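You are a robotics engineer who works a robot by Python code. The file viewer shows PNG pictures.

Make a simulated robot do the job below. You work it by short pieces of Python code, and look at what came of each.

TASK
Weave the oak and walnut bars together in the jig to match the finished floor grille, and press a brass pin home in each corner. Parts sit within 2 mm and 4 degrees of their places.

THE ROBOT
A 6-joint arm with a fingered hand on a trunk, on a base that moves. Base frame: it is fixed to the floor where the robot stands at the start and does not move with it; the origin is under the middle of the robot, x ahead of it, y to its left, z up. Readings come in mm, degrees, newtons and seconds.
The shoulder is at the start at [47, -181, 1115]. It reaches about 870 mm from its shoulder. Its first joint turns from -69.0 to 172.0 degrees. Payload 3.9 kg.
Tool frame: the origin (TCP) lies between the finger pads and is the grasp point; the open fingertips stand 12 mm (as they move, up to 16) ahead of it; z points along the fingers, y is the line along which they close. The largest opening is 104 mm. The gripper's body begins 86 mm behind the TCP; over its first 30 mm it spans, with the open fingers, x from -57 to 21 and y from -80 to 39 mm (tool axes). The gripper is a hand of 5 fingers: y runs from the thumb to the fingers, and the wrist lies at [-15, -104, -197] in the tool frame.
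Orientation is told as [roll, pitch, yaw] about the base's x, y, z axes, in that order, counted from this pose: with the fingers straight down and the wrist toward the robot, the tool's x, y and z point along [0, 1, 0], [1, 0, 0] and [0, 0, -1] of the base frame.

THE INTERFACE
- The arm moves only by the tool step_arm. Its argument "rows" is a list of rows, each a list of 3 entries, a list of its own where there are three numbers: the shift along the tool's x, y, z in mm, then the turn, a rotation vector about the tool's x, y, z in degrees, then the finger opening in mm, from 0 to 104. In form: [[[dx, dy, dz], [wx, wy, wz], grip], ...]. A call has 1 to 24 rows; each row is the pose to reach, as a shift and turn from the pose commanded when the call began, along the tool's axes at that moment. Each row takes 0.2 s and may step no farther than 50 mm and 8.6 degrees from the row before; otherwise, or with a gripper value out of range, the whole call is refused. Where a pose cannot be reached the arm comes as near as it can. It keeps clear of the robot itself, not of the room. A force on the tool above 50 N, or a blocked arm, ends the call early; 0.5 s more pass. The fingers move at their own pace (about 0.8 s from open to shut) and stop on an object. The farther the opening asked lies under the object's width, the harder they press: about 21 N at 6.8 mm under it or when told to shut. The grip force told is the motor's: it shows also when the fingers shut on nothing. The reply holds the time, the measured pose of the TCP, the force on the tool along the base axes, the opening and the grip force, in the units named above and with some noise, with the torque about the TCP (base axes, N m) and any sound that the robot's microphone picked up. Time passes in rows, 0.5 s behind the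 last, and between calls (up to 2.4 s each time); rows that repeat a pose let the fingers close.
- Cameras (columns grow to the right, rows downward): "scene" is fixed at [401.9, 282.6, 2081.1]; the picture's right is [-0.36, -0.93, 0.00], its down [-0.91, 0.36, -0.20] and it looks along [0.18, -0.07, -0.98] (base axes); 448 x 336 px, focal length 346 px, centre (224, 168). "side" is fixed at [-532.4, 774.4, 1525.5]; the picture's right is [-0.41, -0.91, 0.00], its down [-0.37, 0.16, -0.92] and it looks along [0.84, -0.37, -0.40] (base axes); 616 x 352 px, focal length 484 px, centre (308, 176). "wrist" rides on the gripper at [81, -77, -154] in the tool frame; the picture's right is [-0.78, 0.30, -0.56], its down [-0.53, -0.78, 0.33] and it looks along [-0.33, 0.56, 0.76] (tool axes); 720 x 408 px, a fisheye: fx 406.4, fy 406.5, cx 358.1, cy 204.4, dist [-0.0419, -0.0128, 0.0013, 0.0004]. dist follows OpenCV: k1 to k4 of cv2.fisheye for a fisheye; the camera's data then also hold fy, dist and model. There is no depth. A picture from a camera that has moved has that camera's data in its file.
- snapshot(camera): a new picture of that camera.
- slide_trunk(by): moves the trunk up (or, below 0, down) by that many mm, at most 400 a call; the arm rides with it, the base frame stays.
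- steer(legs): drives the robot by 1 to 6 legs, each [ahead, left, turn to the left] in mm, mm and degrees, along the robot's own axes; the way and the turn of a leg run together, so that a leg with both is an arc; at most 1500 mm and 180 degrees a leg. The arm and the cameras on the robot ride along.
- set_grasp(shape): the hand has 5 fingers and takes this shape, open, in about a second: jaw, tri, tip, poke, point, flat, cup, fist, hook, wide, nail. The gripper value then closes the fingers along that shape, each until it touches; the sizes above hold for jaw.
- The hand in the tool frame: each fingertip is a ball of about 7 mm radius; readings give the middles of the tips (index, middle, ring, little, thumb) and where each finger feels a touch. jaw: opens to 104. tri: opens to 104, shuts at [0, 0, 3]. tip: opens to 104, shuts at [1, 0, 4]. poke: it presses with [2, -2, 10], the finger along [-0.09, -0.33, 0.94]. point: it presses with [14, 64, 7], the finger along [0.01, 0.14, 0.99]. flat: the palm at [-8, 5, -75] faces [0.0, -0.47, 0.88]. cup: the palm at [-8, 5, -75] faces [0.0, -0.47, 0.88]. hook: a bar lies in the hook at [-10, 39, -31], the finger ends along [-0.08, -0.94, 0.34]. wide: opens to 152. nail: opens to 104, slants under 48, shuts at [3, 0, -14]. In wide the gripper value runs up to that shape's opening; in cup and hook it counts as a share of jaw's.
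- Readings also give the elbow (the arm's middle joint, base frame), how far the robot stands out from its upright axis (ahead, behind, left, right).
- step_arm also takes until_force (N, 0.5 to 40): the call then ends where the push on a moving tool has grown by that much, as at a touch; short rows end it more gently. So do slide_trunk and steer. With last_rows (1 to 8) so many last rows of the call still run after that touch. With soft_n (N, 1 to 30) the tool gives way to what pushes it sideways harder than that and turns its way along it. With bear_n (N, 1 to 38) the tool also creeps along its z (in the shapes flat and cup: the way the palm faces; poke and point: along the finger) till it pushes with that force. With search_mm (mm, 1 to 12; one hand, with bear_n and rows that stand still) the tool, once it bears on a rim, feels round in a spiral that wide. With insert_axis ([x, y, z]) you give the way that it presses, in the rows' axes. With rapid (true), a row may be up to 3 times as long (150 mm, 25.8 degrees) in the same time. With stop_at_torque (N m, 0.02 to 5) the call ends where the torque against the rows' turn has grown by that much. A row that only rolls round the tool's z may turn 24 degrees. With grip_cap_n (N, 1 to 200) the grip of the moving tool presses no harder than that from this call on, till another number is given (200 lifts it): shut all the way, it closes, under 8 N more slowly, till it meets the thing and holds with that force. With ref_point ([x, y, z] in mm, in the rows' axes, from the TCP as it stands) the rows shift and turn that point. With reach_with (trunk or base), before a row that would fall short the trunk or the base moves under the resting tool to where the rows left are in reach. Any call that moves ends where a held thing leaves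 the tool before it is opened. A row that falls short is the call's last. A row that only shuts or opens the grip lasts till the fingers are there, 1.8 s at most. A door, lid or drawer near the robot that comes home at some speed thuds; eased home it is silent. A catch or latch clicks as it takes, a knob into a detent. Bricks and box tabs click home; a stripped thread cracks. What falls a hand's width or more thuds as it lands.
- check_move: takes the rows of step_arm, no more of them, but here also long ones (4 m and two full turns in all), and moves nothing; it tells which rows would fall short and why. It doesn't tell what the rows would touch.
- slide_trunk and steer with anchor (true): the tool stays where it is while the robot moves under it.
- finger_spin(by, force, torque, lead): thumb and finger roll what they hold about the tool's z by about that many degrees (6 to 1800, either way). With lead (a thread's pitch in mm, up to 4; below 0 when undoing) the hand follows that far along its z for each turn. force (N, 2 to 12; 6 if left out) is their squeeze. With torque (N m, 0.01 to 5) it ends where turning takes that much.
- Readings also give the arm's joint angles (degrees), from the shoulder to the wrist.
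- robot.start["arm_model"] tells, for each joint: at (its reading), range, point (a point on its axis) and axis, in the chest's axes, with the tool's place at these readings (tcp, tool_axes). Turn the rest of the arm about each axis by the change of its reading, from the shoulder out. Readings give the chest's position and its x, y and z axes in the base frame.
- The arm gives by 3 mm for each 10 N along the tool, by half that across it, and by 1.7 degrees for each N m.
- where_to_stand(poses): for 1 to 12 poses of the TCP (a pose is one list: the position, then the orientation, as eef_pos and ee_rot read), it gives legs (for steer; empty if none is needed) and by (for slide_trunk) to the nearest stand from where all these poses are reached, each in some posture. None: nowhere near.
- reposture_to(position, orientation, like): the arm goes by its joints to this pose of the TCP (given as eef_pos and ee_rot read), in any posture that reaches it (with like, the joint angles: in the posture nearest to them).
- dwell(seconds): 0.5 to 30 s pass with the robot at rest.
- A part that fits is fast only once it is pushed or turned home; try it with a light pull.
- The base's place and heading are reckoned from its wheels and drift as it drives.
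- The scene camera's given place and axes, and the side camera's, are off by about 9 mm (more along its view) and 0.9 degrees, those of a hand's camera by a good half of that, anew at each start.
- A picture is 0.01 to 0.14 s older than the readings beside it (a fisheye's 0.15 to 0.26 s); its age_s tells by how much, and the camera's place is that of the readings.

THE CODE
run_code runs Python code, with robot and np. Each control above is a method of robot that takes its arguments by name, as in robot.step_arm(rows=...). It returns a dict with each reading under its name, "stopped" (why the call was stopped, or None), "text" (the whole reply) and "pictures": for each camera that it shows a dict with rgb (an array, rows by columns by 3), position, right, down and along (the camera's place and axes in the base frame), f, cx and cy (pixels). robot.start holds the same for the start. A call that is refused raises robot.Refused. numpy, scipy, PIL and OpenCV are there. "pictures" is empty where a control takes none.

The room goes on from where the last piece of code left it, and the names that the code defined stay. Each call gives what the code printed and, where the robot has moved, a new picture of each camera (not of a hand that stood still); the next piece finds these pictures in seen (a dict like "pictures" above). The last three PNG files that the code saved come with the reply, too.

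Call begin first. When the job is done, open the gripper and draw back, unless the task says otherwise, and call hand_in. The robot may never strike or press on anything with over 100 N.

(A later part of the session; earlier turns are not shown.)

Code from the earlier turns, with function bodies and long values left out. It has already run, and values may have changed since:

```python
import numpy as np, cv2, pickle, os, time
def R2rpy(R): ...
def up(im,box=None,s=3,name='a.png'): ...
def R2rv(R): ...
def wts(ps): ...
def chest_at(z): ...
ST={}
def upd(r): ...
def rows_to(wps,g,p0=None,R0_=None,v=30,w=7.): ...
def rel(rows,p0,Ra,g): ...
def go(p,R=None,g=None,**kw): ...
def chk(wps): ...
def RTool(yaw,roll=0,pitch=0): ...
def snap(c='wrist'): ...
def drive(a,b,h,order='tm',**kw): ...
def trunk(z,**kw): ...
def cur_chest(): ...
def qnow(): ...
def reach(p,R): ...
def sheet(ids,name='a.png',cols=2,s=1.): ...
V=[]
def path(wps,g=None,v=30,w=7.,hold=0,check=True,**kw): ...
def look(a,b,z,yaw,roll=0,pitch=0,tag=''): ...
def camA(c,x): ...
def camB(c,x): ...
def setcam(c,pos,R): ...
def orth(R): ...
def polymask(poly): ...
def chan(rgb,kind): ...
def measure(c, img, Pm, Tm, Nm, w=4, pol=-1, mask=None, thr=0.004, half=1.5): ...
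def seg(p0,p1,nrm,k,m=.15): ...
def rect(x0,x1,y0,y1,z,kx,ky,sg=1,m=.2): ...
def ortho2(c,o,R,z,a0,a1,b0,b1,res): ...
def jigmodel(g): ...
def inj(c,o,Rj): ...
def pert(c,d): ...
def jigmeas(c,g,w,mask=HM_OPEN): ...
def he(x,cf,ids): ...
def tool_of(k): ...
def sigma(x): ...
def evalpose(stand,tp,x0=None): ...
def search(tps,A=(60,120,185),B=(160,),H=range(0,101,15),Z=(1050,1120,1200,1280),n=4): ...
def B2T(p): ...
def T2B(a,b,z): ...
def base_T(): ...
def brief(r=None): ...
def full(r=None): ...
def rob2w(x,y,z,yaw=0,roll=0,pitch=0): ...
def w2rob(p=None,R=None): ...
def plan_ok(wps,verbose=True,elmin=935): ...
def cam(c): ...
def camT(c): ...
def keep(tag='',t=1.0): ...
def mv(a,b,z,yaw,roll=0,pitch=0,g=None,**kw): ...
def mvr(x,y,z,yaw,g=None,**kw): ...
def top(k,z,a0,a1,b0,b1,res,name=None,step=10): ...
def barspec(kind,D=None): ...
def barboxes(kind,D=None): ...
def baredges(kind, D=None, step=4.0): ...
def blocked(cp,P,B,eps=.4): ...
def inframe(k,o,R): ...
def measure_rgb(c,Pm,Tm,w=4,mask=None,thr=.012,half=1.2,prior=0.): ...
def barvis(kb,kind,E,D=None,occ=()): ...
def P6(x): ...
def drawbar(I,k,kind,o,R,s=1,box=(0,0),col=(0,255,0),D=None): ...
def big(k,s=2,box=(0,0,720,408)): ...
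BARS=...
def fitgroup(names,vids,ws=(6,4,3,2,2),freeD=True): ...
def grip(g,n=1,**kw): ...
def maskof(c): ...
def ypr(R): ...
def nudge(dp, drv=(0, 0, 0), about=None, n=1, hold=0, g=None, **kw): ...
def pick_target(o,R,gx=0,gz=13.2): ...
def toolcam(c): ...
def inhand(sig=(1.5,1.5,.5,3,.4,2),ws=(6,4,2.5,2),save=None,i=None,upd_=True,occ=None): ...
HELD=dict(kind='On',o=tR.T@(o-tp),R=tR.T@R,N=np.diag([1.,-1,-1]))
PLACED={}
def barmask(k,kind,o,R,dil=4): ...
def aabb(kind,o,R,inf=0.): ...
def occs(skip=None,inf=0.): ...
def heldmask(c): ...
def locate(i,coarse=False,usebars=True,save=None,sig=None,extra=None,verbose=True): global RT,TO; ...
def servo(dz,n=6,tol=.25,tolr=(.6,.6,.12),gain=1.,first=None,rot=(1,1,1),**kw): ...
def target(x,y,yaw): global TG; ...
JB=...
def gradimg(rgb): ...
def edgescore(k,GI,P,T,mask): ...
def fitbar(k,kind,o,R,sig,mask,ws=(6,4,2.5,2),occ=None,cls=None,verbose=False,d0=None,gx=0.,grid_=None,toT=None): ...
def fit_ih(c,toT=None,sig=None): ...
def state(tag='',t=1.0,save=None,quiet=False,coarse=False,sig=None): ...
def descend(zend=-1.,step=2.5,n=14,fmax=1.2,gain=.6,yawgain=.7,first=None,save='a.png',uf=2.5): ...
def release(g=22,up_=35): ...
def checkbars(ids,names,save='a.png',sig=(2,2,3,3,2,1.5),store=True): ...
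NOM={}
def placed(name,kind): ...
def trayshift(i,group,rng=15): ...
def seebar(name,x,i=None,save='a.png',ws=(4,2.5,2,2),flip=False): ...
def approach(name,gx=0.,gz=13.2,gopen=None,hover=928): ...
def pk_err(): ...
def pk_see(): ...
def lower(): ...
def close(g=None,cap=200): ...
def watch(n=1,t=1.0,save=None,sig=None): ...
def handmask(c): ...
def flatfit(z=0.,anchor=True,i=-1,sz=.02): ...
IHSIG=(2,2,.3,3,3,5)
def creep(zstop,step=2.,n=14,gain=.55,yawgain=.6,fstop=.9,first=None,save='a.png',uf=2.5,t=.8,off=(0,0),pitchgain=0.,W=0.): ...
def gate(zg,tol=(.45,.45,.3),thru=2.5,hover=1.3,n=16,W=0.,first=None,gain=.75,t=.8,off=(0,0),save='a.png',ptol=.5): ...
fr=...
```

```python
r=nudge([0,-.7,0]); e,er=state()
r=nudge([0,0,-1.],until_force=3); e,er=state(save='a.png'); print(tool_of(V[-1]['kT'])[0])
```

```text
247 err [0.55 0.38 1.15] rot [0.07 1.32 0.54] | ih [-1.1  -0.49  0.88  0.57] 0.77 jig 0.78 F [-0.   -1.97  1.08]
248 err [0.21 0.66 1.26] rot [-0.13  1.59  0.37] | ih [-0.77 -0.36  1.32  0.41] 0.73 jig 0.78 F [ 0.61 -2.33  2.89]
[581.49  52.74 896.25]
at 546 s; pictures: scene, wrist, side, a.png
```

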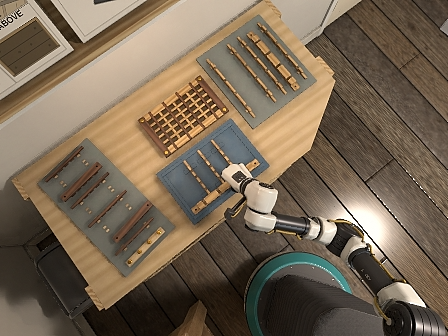

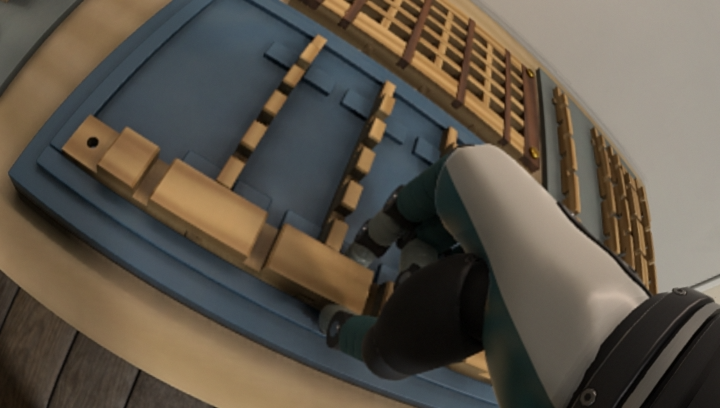

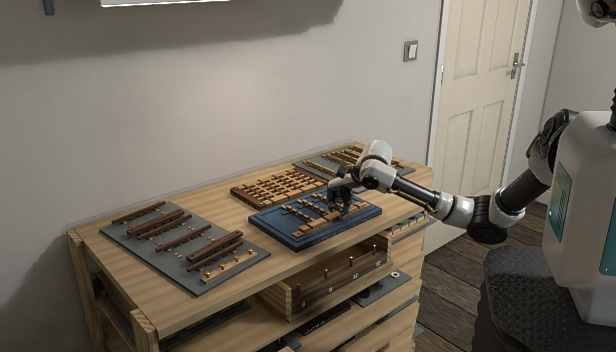

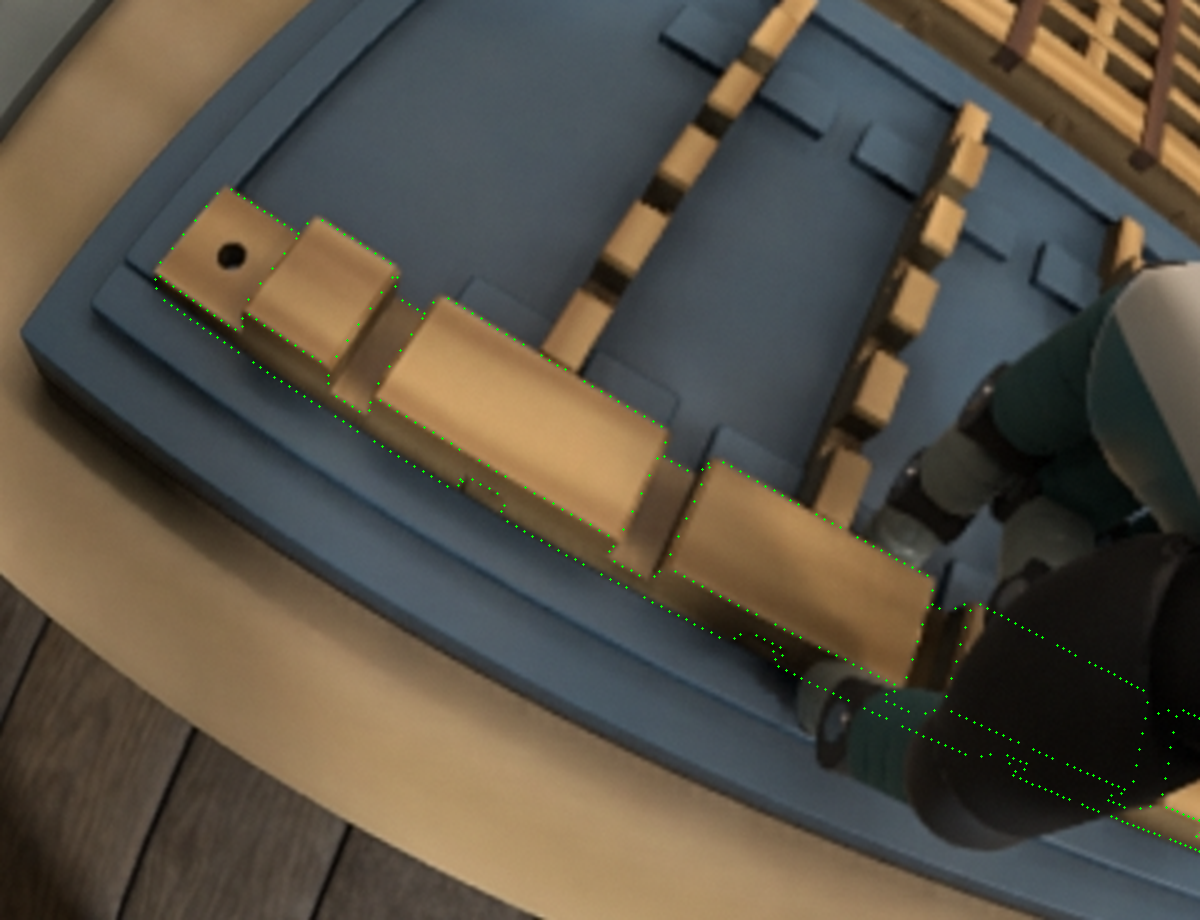

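```python
release(g=33); target(-73,0,90); placed('L-73','Lw')
ids=[look(640,10,945,10),look(660,-30,945,35),look(650,30,945,60),look(600,-40,935,0)]; ids=[i for i in ids if i is not None]
checkbars(ids,['O+60','O0','O-60','L-73']); sheet(ids,'b.png')
```

```text
t 549.1 T [582.4   52.32 896.4 ] rpy [ 4.9  -0.1  -0.77] F [0.16 0.16 0.9 ] M [-0.02 -0.02  0.05] w 33.3 ff 0.3 stop None {'mean force': [-0.42, -0.03, 0.14]}
O+60 free [-0.05  0.36  0.16] rot [ 0.18 -0.08 -0.02] n680 0.88 | flat [0.03 0.39] 0.02 0.88
O0 free [ 0.    0.38 -0.01] rot [ 0.03 -0.17 -0.01] n399 0.85 | flat [-0.05  0.37] 0.03 0.83
O-60 free [ 0.27  0.52 -0.06] rot [ 0.22 -0.37  0.15] n323 0.90 | flat [0.11 0.47] 0.11 0.88
L-73 free [ 0.73  0.13 -0.4 ] rot [ 0.27 -0.34  0.32] n554 0.85 | flat [0.55 0.04] 0.26 0.82
at 561 s; pictures: scene, wrist, side, a.png, b.png
```

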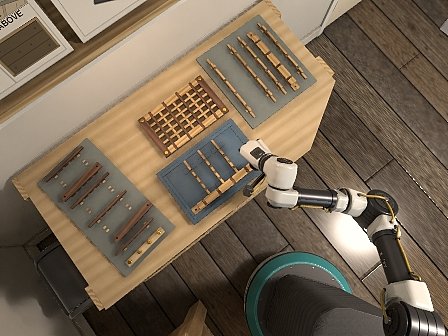

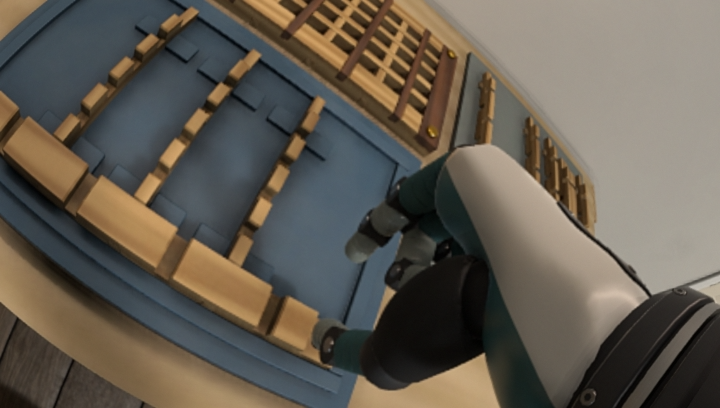

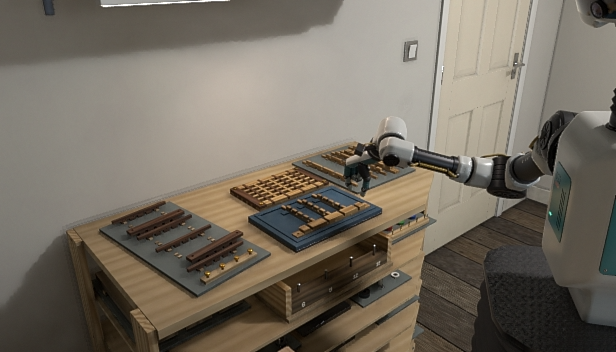

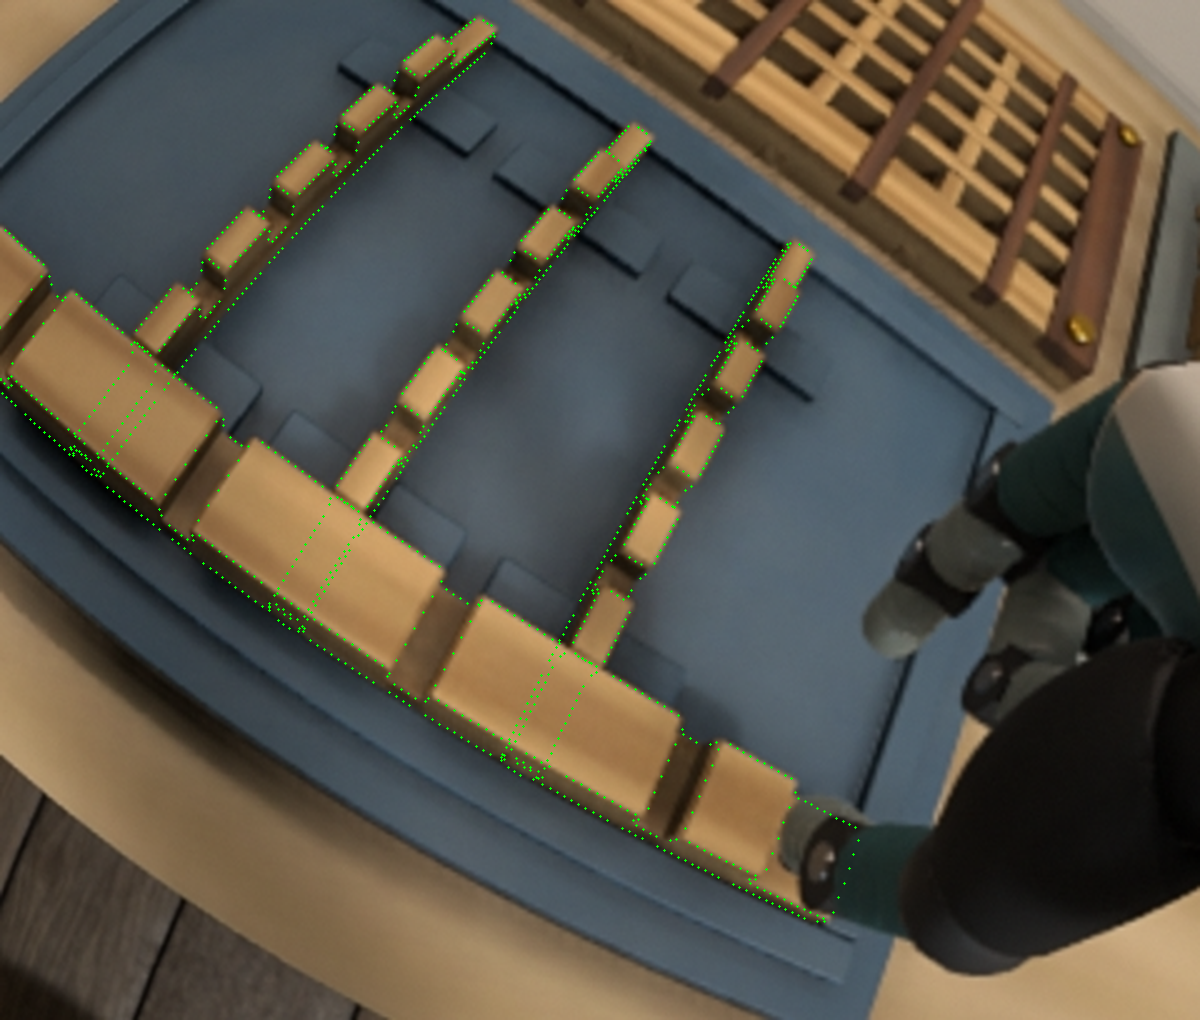

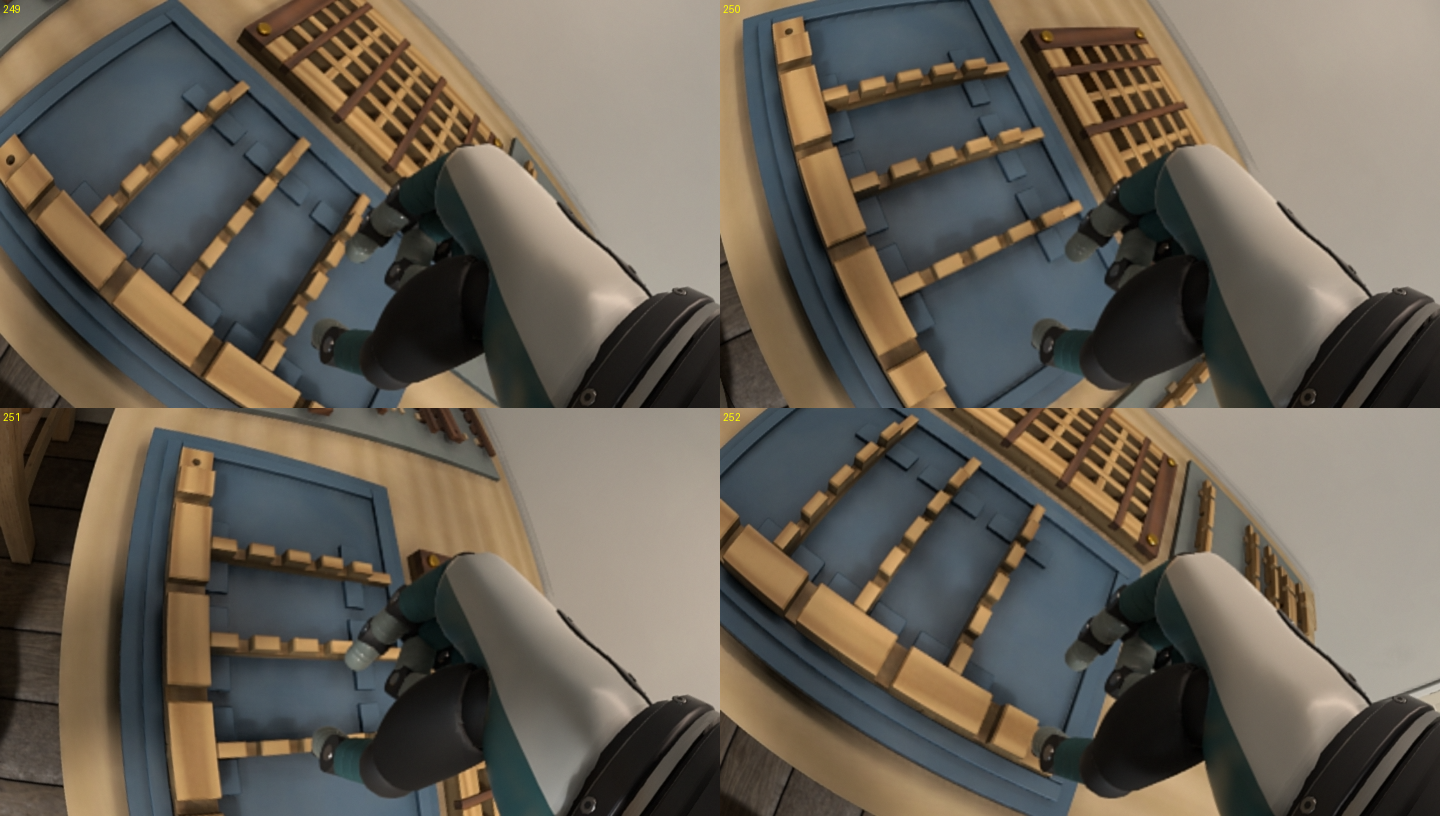

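```python
src = r'''
def fetch_long(name,cap=7):
    global IHSIG
    kind,x=BARS[name]
    mvr(540,-380,975,-5); mvr(540,-380,975,30)
    drive(165,x[1]-178,55,'tm'); full()
    approach(name,gx=-14,gopen=24 if kind[1]=='n' else 35)
    lower(); close(g=0,cap=cap); F_=(2,2,.3,3,3,5); watch(1,.5,sig=F_)
    r=nudge([0,0,12],n=3); r=nudge([0,0,30],n=2); watch(2,.7,save='a.png',sig=F_)
    HELD['a']=(HELD['o'].copy(),HELD['R'].copy()); IHSIG=F_
def carry_long(X):
    r=nudge([0,0,40],n=3)
    mvr(560,-380,970,10,v=15,w=4); mvr(535,-415,970,-32,v=15,w=4)
    drive(X-7,95,36,'mt'); full()
    target(X,0,90); return state(coarse=True,save='a.png')
'''
open('h26.py','w').write(src); exec(src)
fetch_long('L1')
```

```text
t 569.1 T [ 795.33 -123.87  976.3 ] rpy [-0.2  -0.1  85.35] F [-0.98 -0.1  -1.1 ] M [-0.01  0.01  0.03] w 33.3 ff 0.1 stop None 
  q [33.1, 37.4, 0.0, 96.8, 54.5, -91.8, -19.9] base [ 178.92 -354.78   55.55] cz 1238.5 elbow [ 595.62 -420.16 1028.1 ]
tray shift [0.2 1.5 0.5 0. ] median 0.116
L1 view 253 bar [ 856.74 -167.23  868.52] -179.67 n 194 0.78 tool [ 867.88 -167.71  928.11] [-0.01 -0.02 90.26]
L1 view 254 bar [ 857.6  -166.07  866.93] -179.66 n 215 0.8 tool [ 872.65 -166.29  904.28] [ 0.08  0.06 90.3 ]
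L1 view 255 bar [ 857.01 -166.6   868.58] -179.63 n 228 0.78 tool [ 872.5  -166.91  885.71] [ 0.16  0.03 90.36]
   left [-0.89  0.41 -0.32] [ 0.02 -0.17  0.  ]
L1 view 256 bar [ 856.78 -166.44  868.7 ] -179.68 n 226 0.8 tool [ 871.16 -166.86  885.86] [ 0.18  0.04 90.33]
   left [ 0.21  0.51 -0.36] [ 0.03 -0.19 -0.01]
t 580.4 T [ 871.48 -164.29  884.8 ] rpy [ 0.1   0.   90.35] F [ 0.35  0.41 -0.2 ] M [ 0.02 -0.02  0.01] w 8.0 ff 6.6 stop None {'mean force': [-0.19, -0.03, 0.46], 'touch': [[2.1, 3.9, 3.2], None, None, None, [-0.5, -4.2, 3.3]]}
580.9 ih [ 0.11 -0.8   0.38  3.03  0.31  0.19] 208 0.74 [0.4, 7.8, 2.6] [0.0, -9.1, 2.9] 8.1 7.2 F [-0.34 -0.2   0.48]
583.5 ih [-0.01 -0.76  0.15  2.57  1.32  1.81] 202 0.73 [0.4, 7.8, 2.6] [0.0, -9.1, 2.9] 8.1 7.3 F [ 0.01 -0.14  0.09]
584.2 ih [ 0.01 -0.74  0.16  2.56  1.3   1.82] 199 0.75 [0.4, 7.8, 2.6] [0.0, -9.1, 2.9] 8.1 7.4 F [ 0.16  0.   -0.08]
at 584 s; pictures: scene, wrist, side, a.png
```

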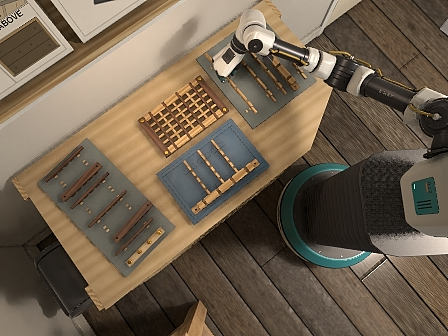

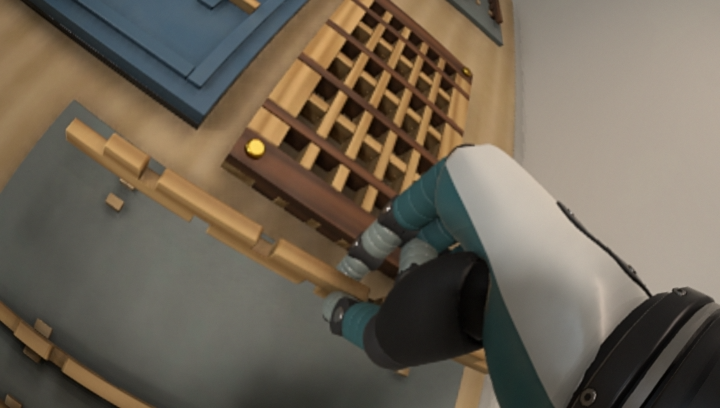

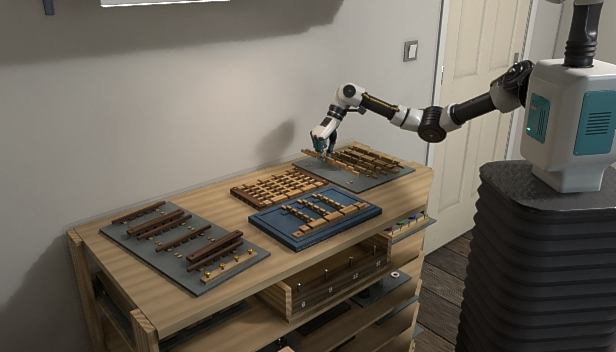

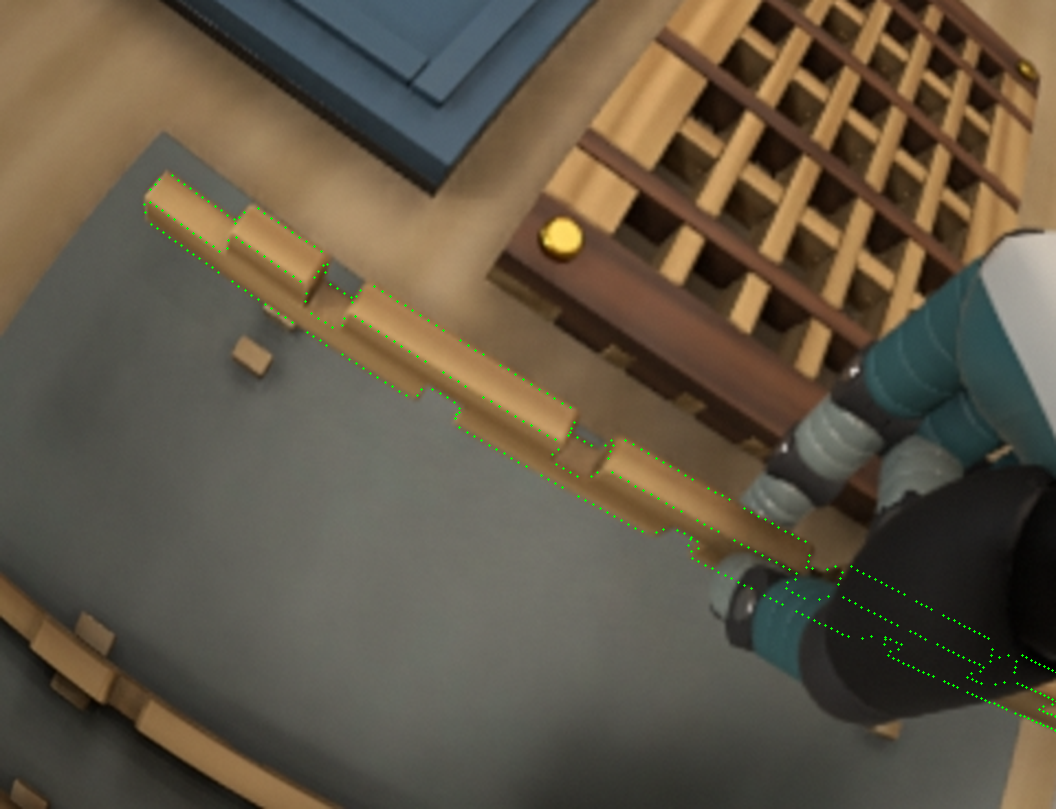

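```python
src = r'''
def remeasure(names,i=-1,store=True):
    c=V[i]; k=dict(c['kT'],rgb=c['rgb']); m=heldmask(c); out={}
    for n in names:
        kd,o0,R0_=PLACED[n]; oc=np.concatenate([JB+[-.6,-.6,0,.6,.6,.6],occs(n,.8)])
        try: o,R,inf=fitbar(k,kd,o0,R0_,[.5,.5,.02,.02,.02,.2],m,ws=(3,2,2),occ=oc)
        except Exception as ex: print(n,'not seen'); continue
        print('  ',n,(o-NOM[n][0])[:2],round(np.degrees(R2rv(R@NOM[n][1].T))[2],2),'n',inf['n'],inf['inl'],'sd',inf['sd'][[0,1,5]])
        if store and inf['inl']>.6 and inf['n']>25: PLACED[n]=(kd,o,R)
def cross_at(X):
    ys=[];xs=[]
    for n in ('O+60','O0','O-60'):
        kd,o,R=PLACED[n]; d=o-NOM[n][0]; a=R2rv(R@NOM[n][1].T)[2]; ys.append(d[1]+a*X); xs.append(d[0])
    print('cross bars at',X,'dx',np.array(xs),'dy',np.array(ys)); return (max(xs)+min(xs))/2,(max(ys)+min(ys))/2
'''
open('h27.py','w').write(src); exec(src)
fr=carry_long(-39)
fr=servo(34,n=3,tol=1,tolr=(.5,1.5,.8),t=.8,first=fr,save='a.png')
remeasure(list(PLACED),store=False); cross_at(-39)
```

```text
t 593.9 T [615.24  81.25 969.9 ] rpy [0.2  0.   4.25] F [ 0.28  0.22 -0.2 ] M [-0.06  0.01 -0.02] w 5.0 ff 6.9 stop None {'touch': [[1.1, 5.1, 3.9], None, None, None, [0.1, -3.0, 3.0]]}
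  q [29.8, 25.6, 0.0, 100.8, 6.9, -95.8, 29.4] base [-57.6  101.77  36.15] cz 1238.9 elbow [278.22 -49.94 988.4 ]
260 err [ 5.53 24.54 73.11] rot [-2.08  4.59  4.13] | ih [-0.65 -0.64  2.2  -1.3 ] 0.81 jig 0.88 F [ 0.16 -0.08 -0.26]
261 err [-3.7   0.77 32.5 ] rot [-0.71  1.19  7.06] | ih [-0.6  -0.05  3.11  5.7 ] 0.84 jig 0.82 F [ 0.24 -0.27 -0.15]
262 err [ 1.26  0.63 34.57] rot [ 0.31  0.14 -2.62] | ih [-0.15 -0.14  3.61  3.19] 0.85 jig 0.78 F [-0.11  0.3  -0.39]
263 err [-0.52 -0.02 34.41] rot [ 0.28  0.33 -0.11] | ih [-0.13 -0.11  3.65  3.13] 0.86 jig 0.81 F [0.13 0.03 0.18]
   O+60 [-0.41  0.39] -0.05 n 53 0.79 sd [0.11 0.07 0.08]
   O0 [0.07 0.42] -0.01 n 134 0.85 sd [0.12 0.05 0.06]
   O-60 [0.03 0.31] 0.13 n 3 0.67 sd [0.48 0.31 0.18]
   L-73 [0.59 0.3 ] 0.27 n 201 0.79 sd [0.07 0.04 0.03]
cross bars at -39 dx [ 0.03 -0.05  0.11] dy [0.38 0.35 0.4 ]
at 601 s; pictures: scene, wrist, side, a.png
```

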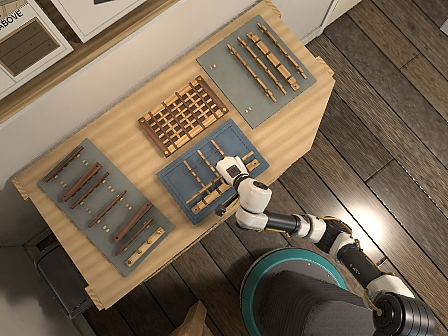

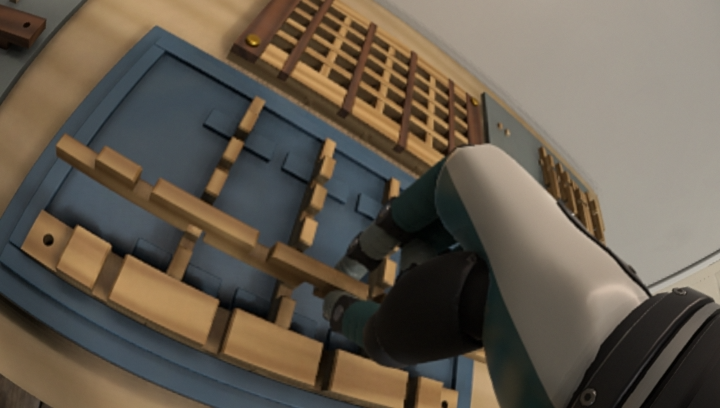

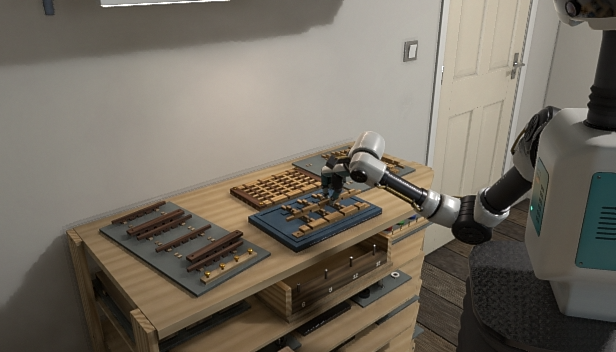

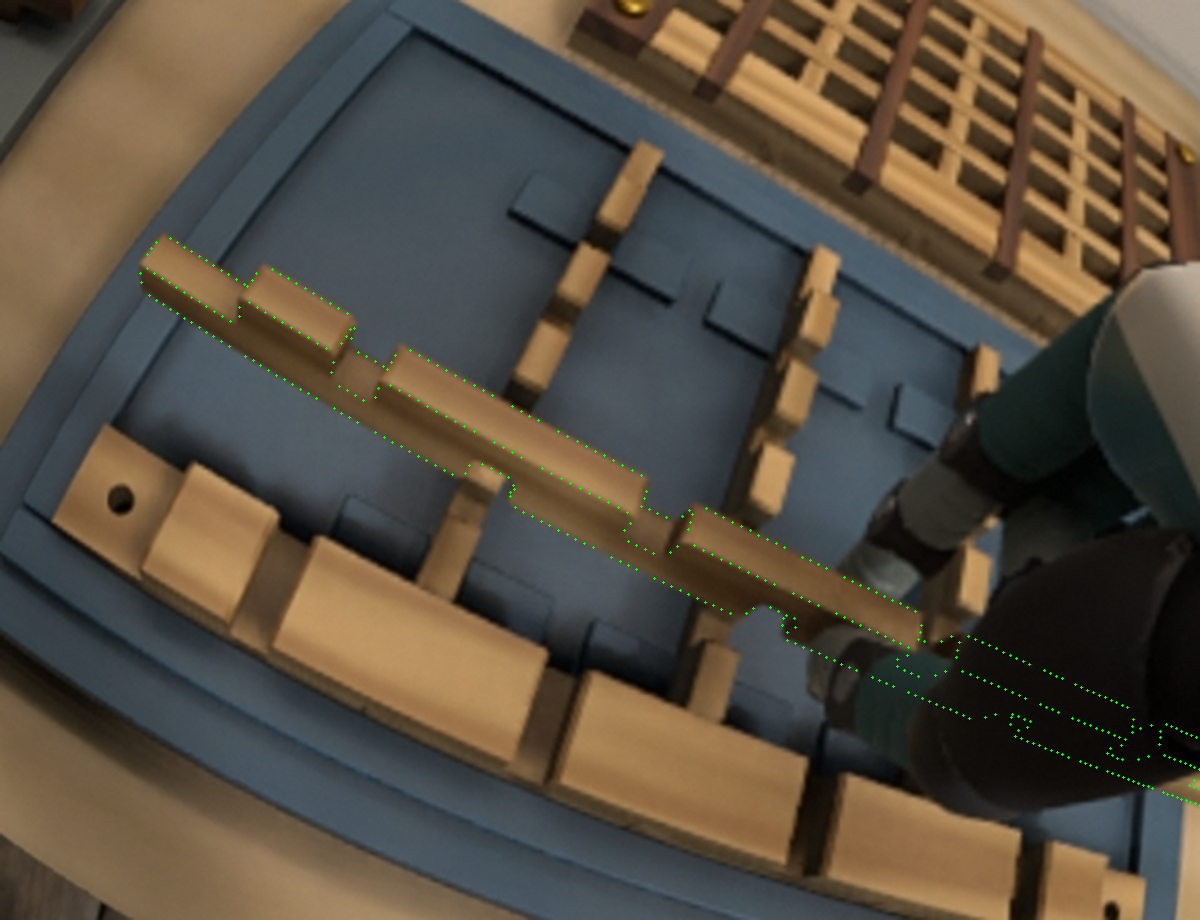

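```python
target(-39,.05,90)
fr=creep(21.5,step=4,W=.25,pitchgain=.5)
fr=gate(18.7,tol=(.8,.5,.6),W=.25,first=fr,hover=2,thru=3,ptol=.6)
if fr is not None: fr=creep(11,first=fr,W=.25)
```

```text
264 err [-0.52  0.01 34.42] rot [ 0.24  0.36 -0.12] | ih [-0.1  -0.11  3.69  3.12] 0.84 jig 0.81 F [ 0.05  0.02 -0.29]
265 err [ 0.23 -0.43 30.46] rot [ 0.03 -0.09 -0.1 ] | ih [-0.13 -0.1   3.63  3.13] 0.87 jig 0.77 F [-0.38  0.06 -0.28]
266 err [ 1.73  1.14 26.08] rot [ 0.28 -2.37 -6.25] | ih [ 0.6   0.32  1.25 -3.01] 0.86 jig 0.76 F [ 0.06 -0.04 -0.47]
267 err [ 0.88 -0.84 23.49] rot [-0.14 -0.67 -3.86] | ih [ 0.23 -0.02  1.6  -2.39] 0.86 jig 0.78 F [-0.15 -0.07 -0.45]
268 err [ 0.18 -0.53 20.57] rot [-0.34  0.26 -0.15] | ih [0.02 0.08 2.1  0.06] 0.84 jig 0.81 F [ 0.14  0.1  -0.03]
269 err [ 0.11 -0.48 20.49] rot [-0.29  0.28 -0.13] | ih [-0.02  0.08  2.11  0.09] 0.84 jig 0.78 F [-0.32  0.02  0.2 ]
  go
270 err [-0.39 -0.01 15.14] rot [-0.63  0.28  0.03] | ih [0.03 0.09 2.1  0.27] 0.82 jig 0.79 F [ 0.15  0.04 -0.13]
  through
271 err [-0.33 -0.12 14.19] rot [ 0.78  0.35 -0.13] | ih [-0.02  0.07  2.25  0.05] 0.86 jig 0.77 F [-0.27  0.27  0.12]
272 err [ 0.2  -0.08 12.72] rot [0.59 0.21 0.03] | ih [-0.11  0.1   2.1   0.24] 0.84 jig 0.79 F [-0.11  0.28  0.07]
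273 err [ 0.24 -0.11 10.46] rot [ 0.43 -0.8  -1.12] | ih [ 0.16  0.44  1.11 -0.93] 0.81 jig 0.8 F [-0.02  0.03 -0.35]
at 615 s; pictures: scene, wrist, side, a.png
```

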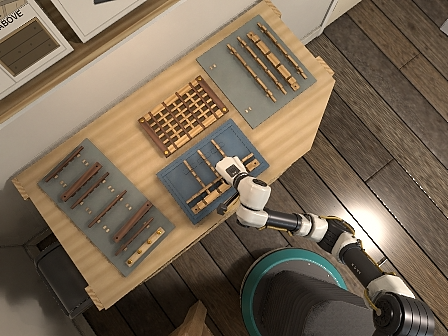

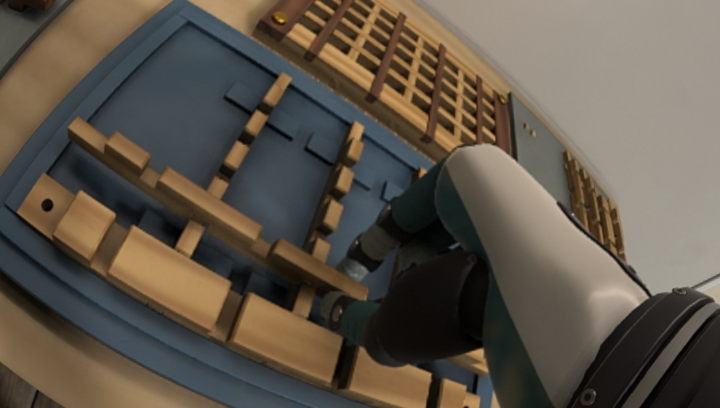

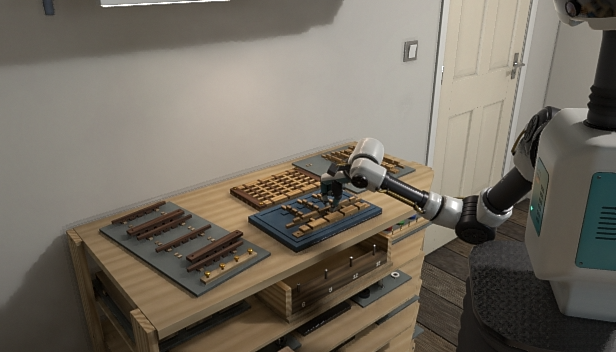

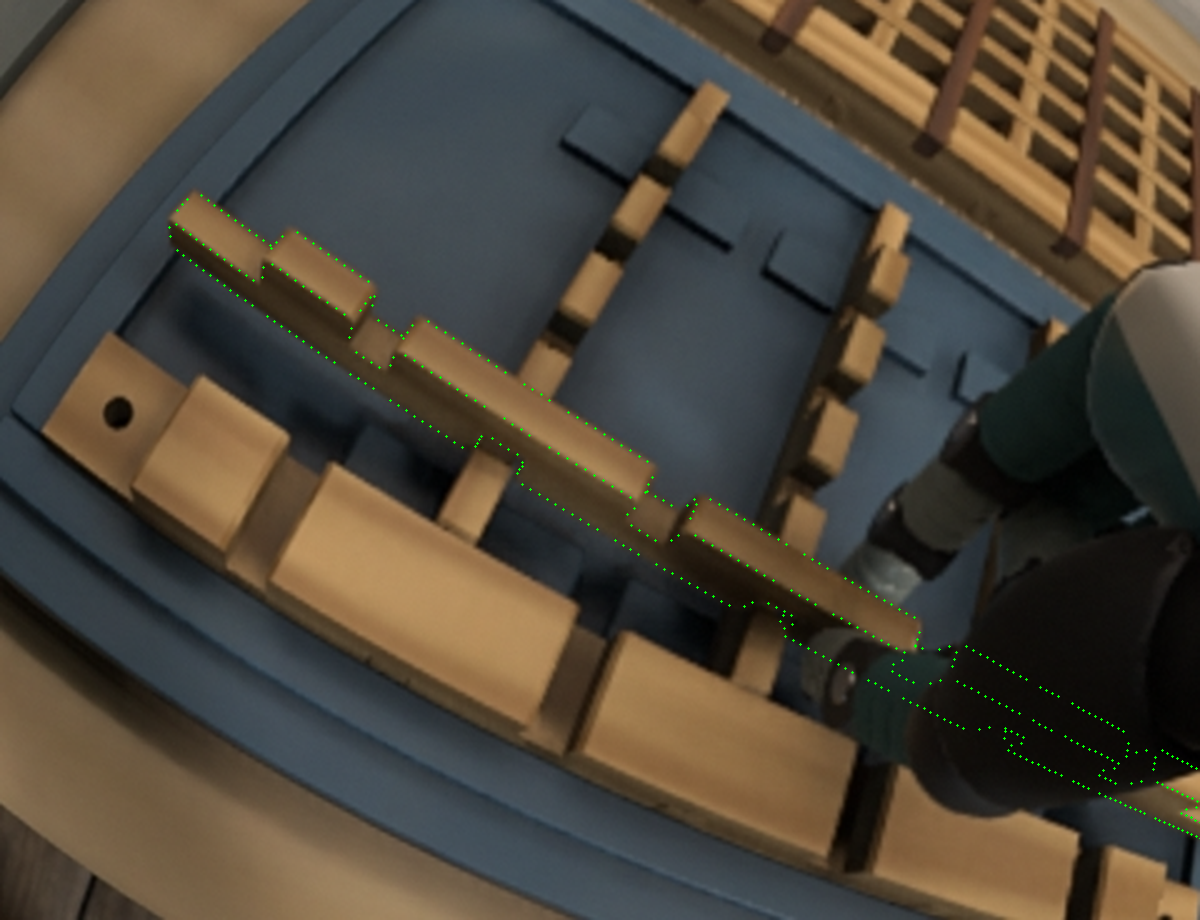

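```python
fr=gate(9.35,tol=(.45,.45,.3),W=.25,hover=1.5,thru=2.5,ptol=.6,n=14)
```

```text
274 err [ 0.22 -0.2  10.5 ] rot [ 0.51 -0.8  -1.07] | ih [ 0.06  0.46  1.12 -0.88] 0.83 jig 0.8 F [-0.12  0.08 -0.31]
275 err [-0.19 -0.08 10.35] rot [-0.93 -1.13  0.11] | ih [-0.23  0.34  1.11 -0.67] 0.79 jig 0.78 F [ 0.18  0.25 -0.29]
  go
276 err [0.31 0.08 6.96] rot [ 1.04 -0.64  0.2 ] | ih [-0.36  0.13  1.56 -0.6 ] 0.85 jig 0.78 F [ 0.39  0.21 -0.12]
  through
at 618 s; pictures: scene, wrist, side, a.png
```

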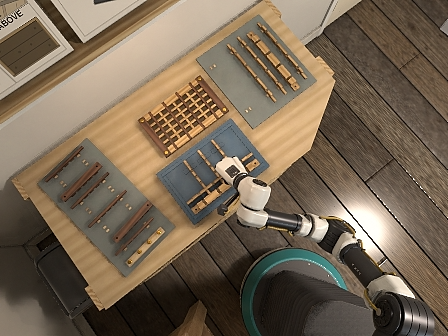

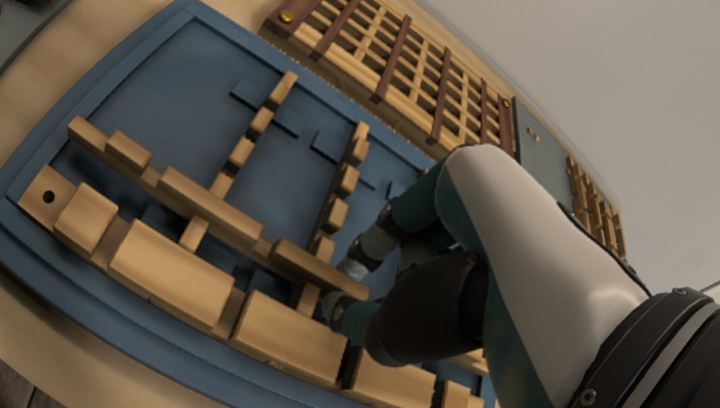

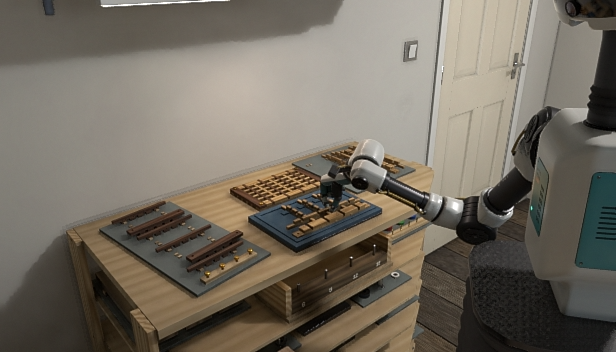

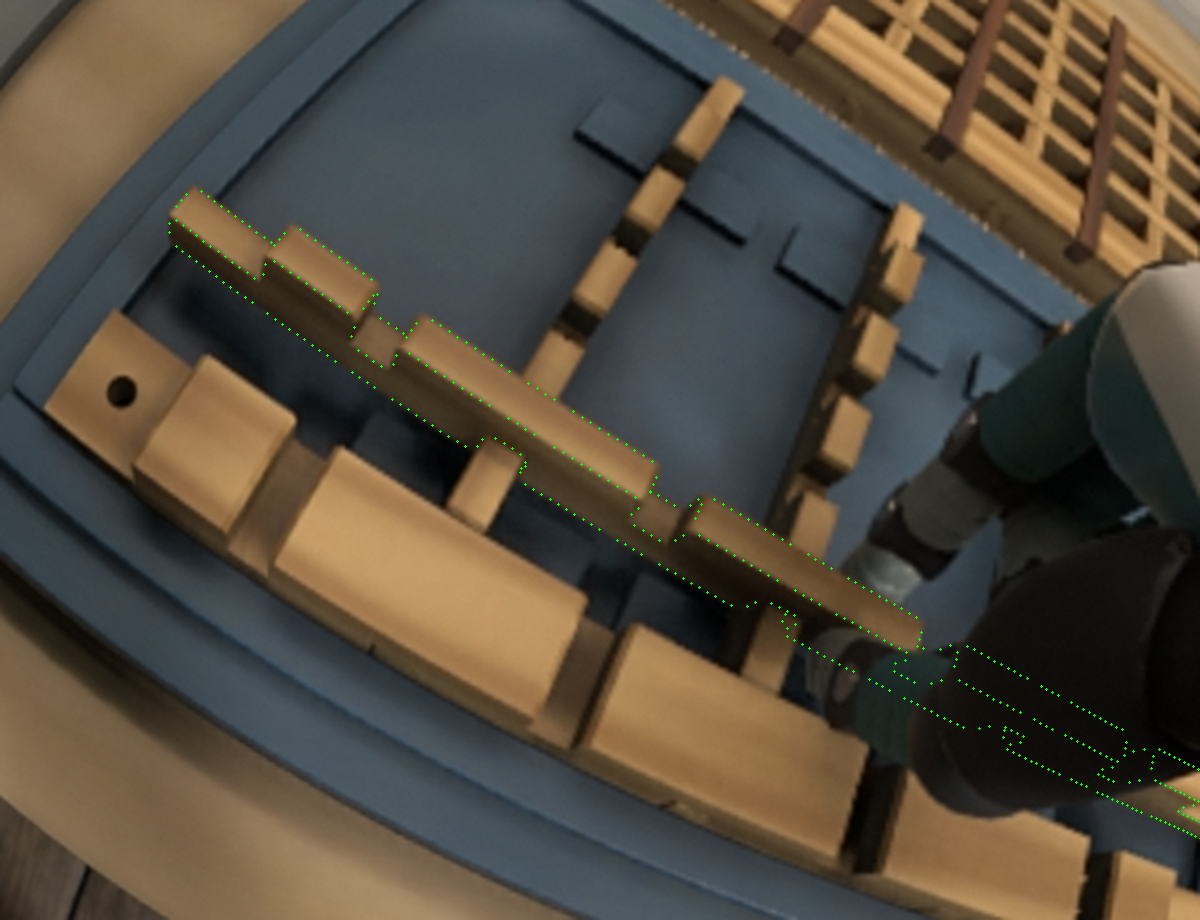

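```python
target(-39,-.1,90)
fr=creep(-1.5,step=1.8,W=.25,fstop=1.8,gain=.5,yawgain=.3,n=8)
```

```text
277 err [0.35 0.24 6.95] rot [ 0.98 -0.65  0.2 ] | ih [-0.34  0.14  1.55 -0.61] 0.84 jig 0.77 F [ 0.08  0.02 -0.24]
278 err [0.03 0.51 5.92] rot [ 1.81  0.08 -0.11] | ih [ 0.07  0.18  2.2  -0.91] 0.84 jig 0.66 F [0.19 0.65 0.5 ]
279 err [0.34 0.27 3.4 ] rot [ 1.13 -0.23 -0.09] | ih [ 0.09  0.18  1.91 -0.9 ] 0.84 jig 0.77 F [0.06 0.97 0.08]
280 err [0.9  0.2  2.27] rot [ 0.8  -0.22 -0.24] | ih [-0.1   0.17  1.92 -1.06] 0.85 jig 0.76 F [ 0.12  0.41 -0.44]
281 err [0.15 0.05 1.49] rot [0.7  0.35 0.18] | ih [-0.32 -0.22  2.56 -0.66] 0.79 jig 0.73 F [0.54 0.14 2.49]
at 624 s; pictures: scene, wrist, side, a.png
```

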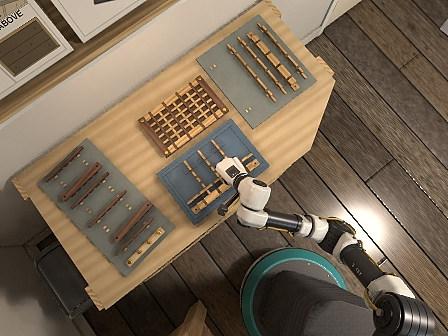

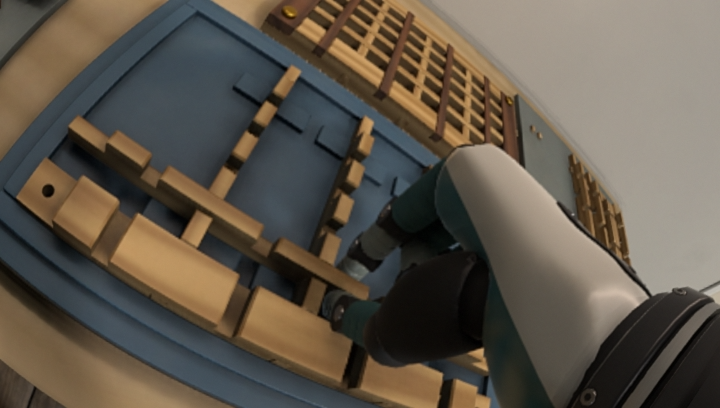

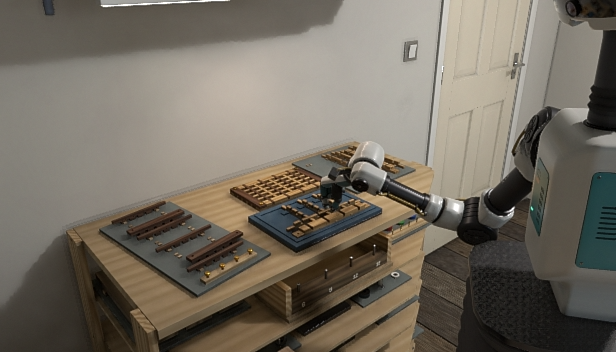

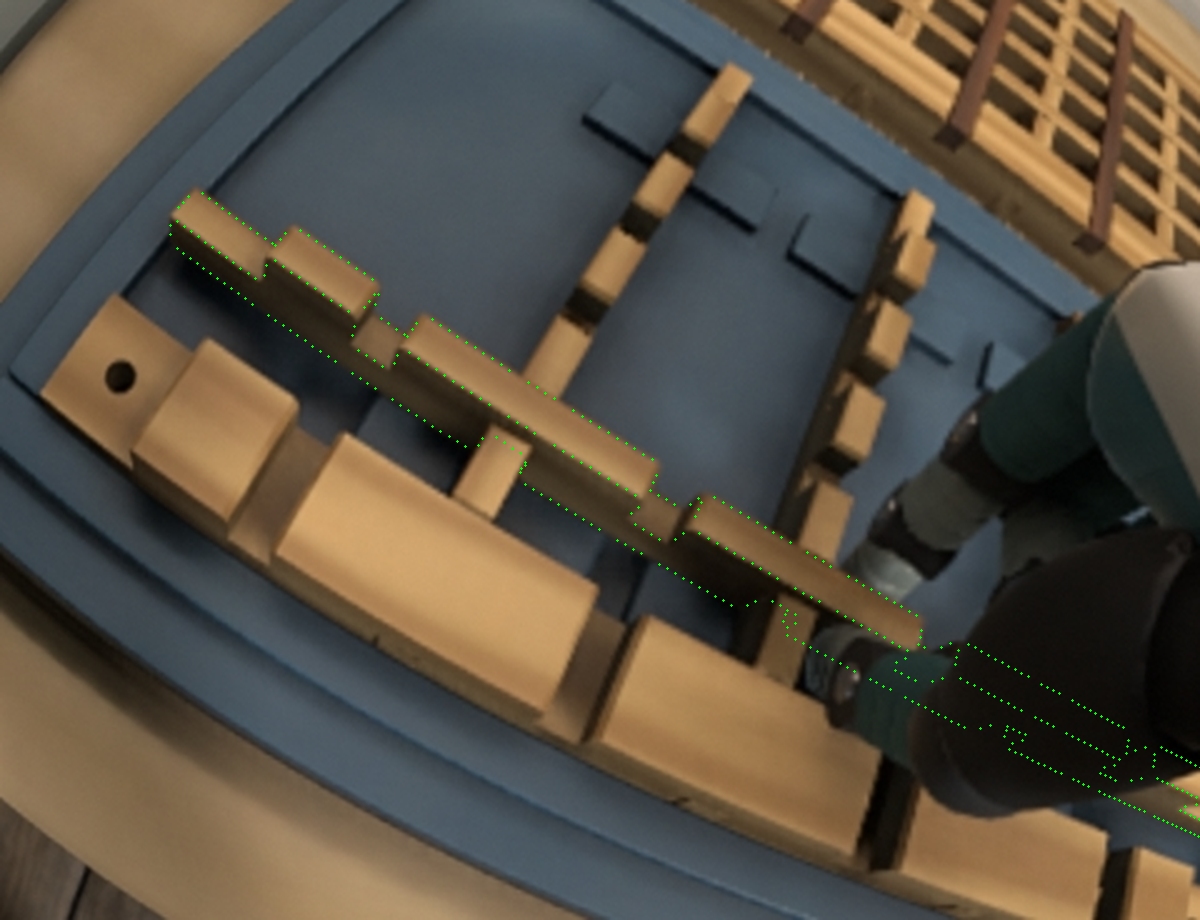

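```python
r=nudge([0,-.6,.5]); e,er=state()
r=nudge([0,-.2,-1.2],until_force=2.5); e,er=state(save='a.png')
up(V[-1]['rgb'],(10,70,160,220),7,'b.png')
```

```text
282 err [0.13 0.07 1.63] rot [0.61 0.12 0.14] | ih [-0.09 -0.3   2.24 -0.67] 0.78 jig 0.74 F [1.08 1.33 2.68]
283 err [0.11 0.07 1.66] rot [0.64 0.08 0.14] | ih [ 0.47 -0.3   2.09 -0.68] 0.82 jig 0.76 F [1.03 2.47 0.93]
at 628 s; pictures: scene, wrist, side, a.png, b.png
```

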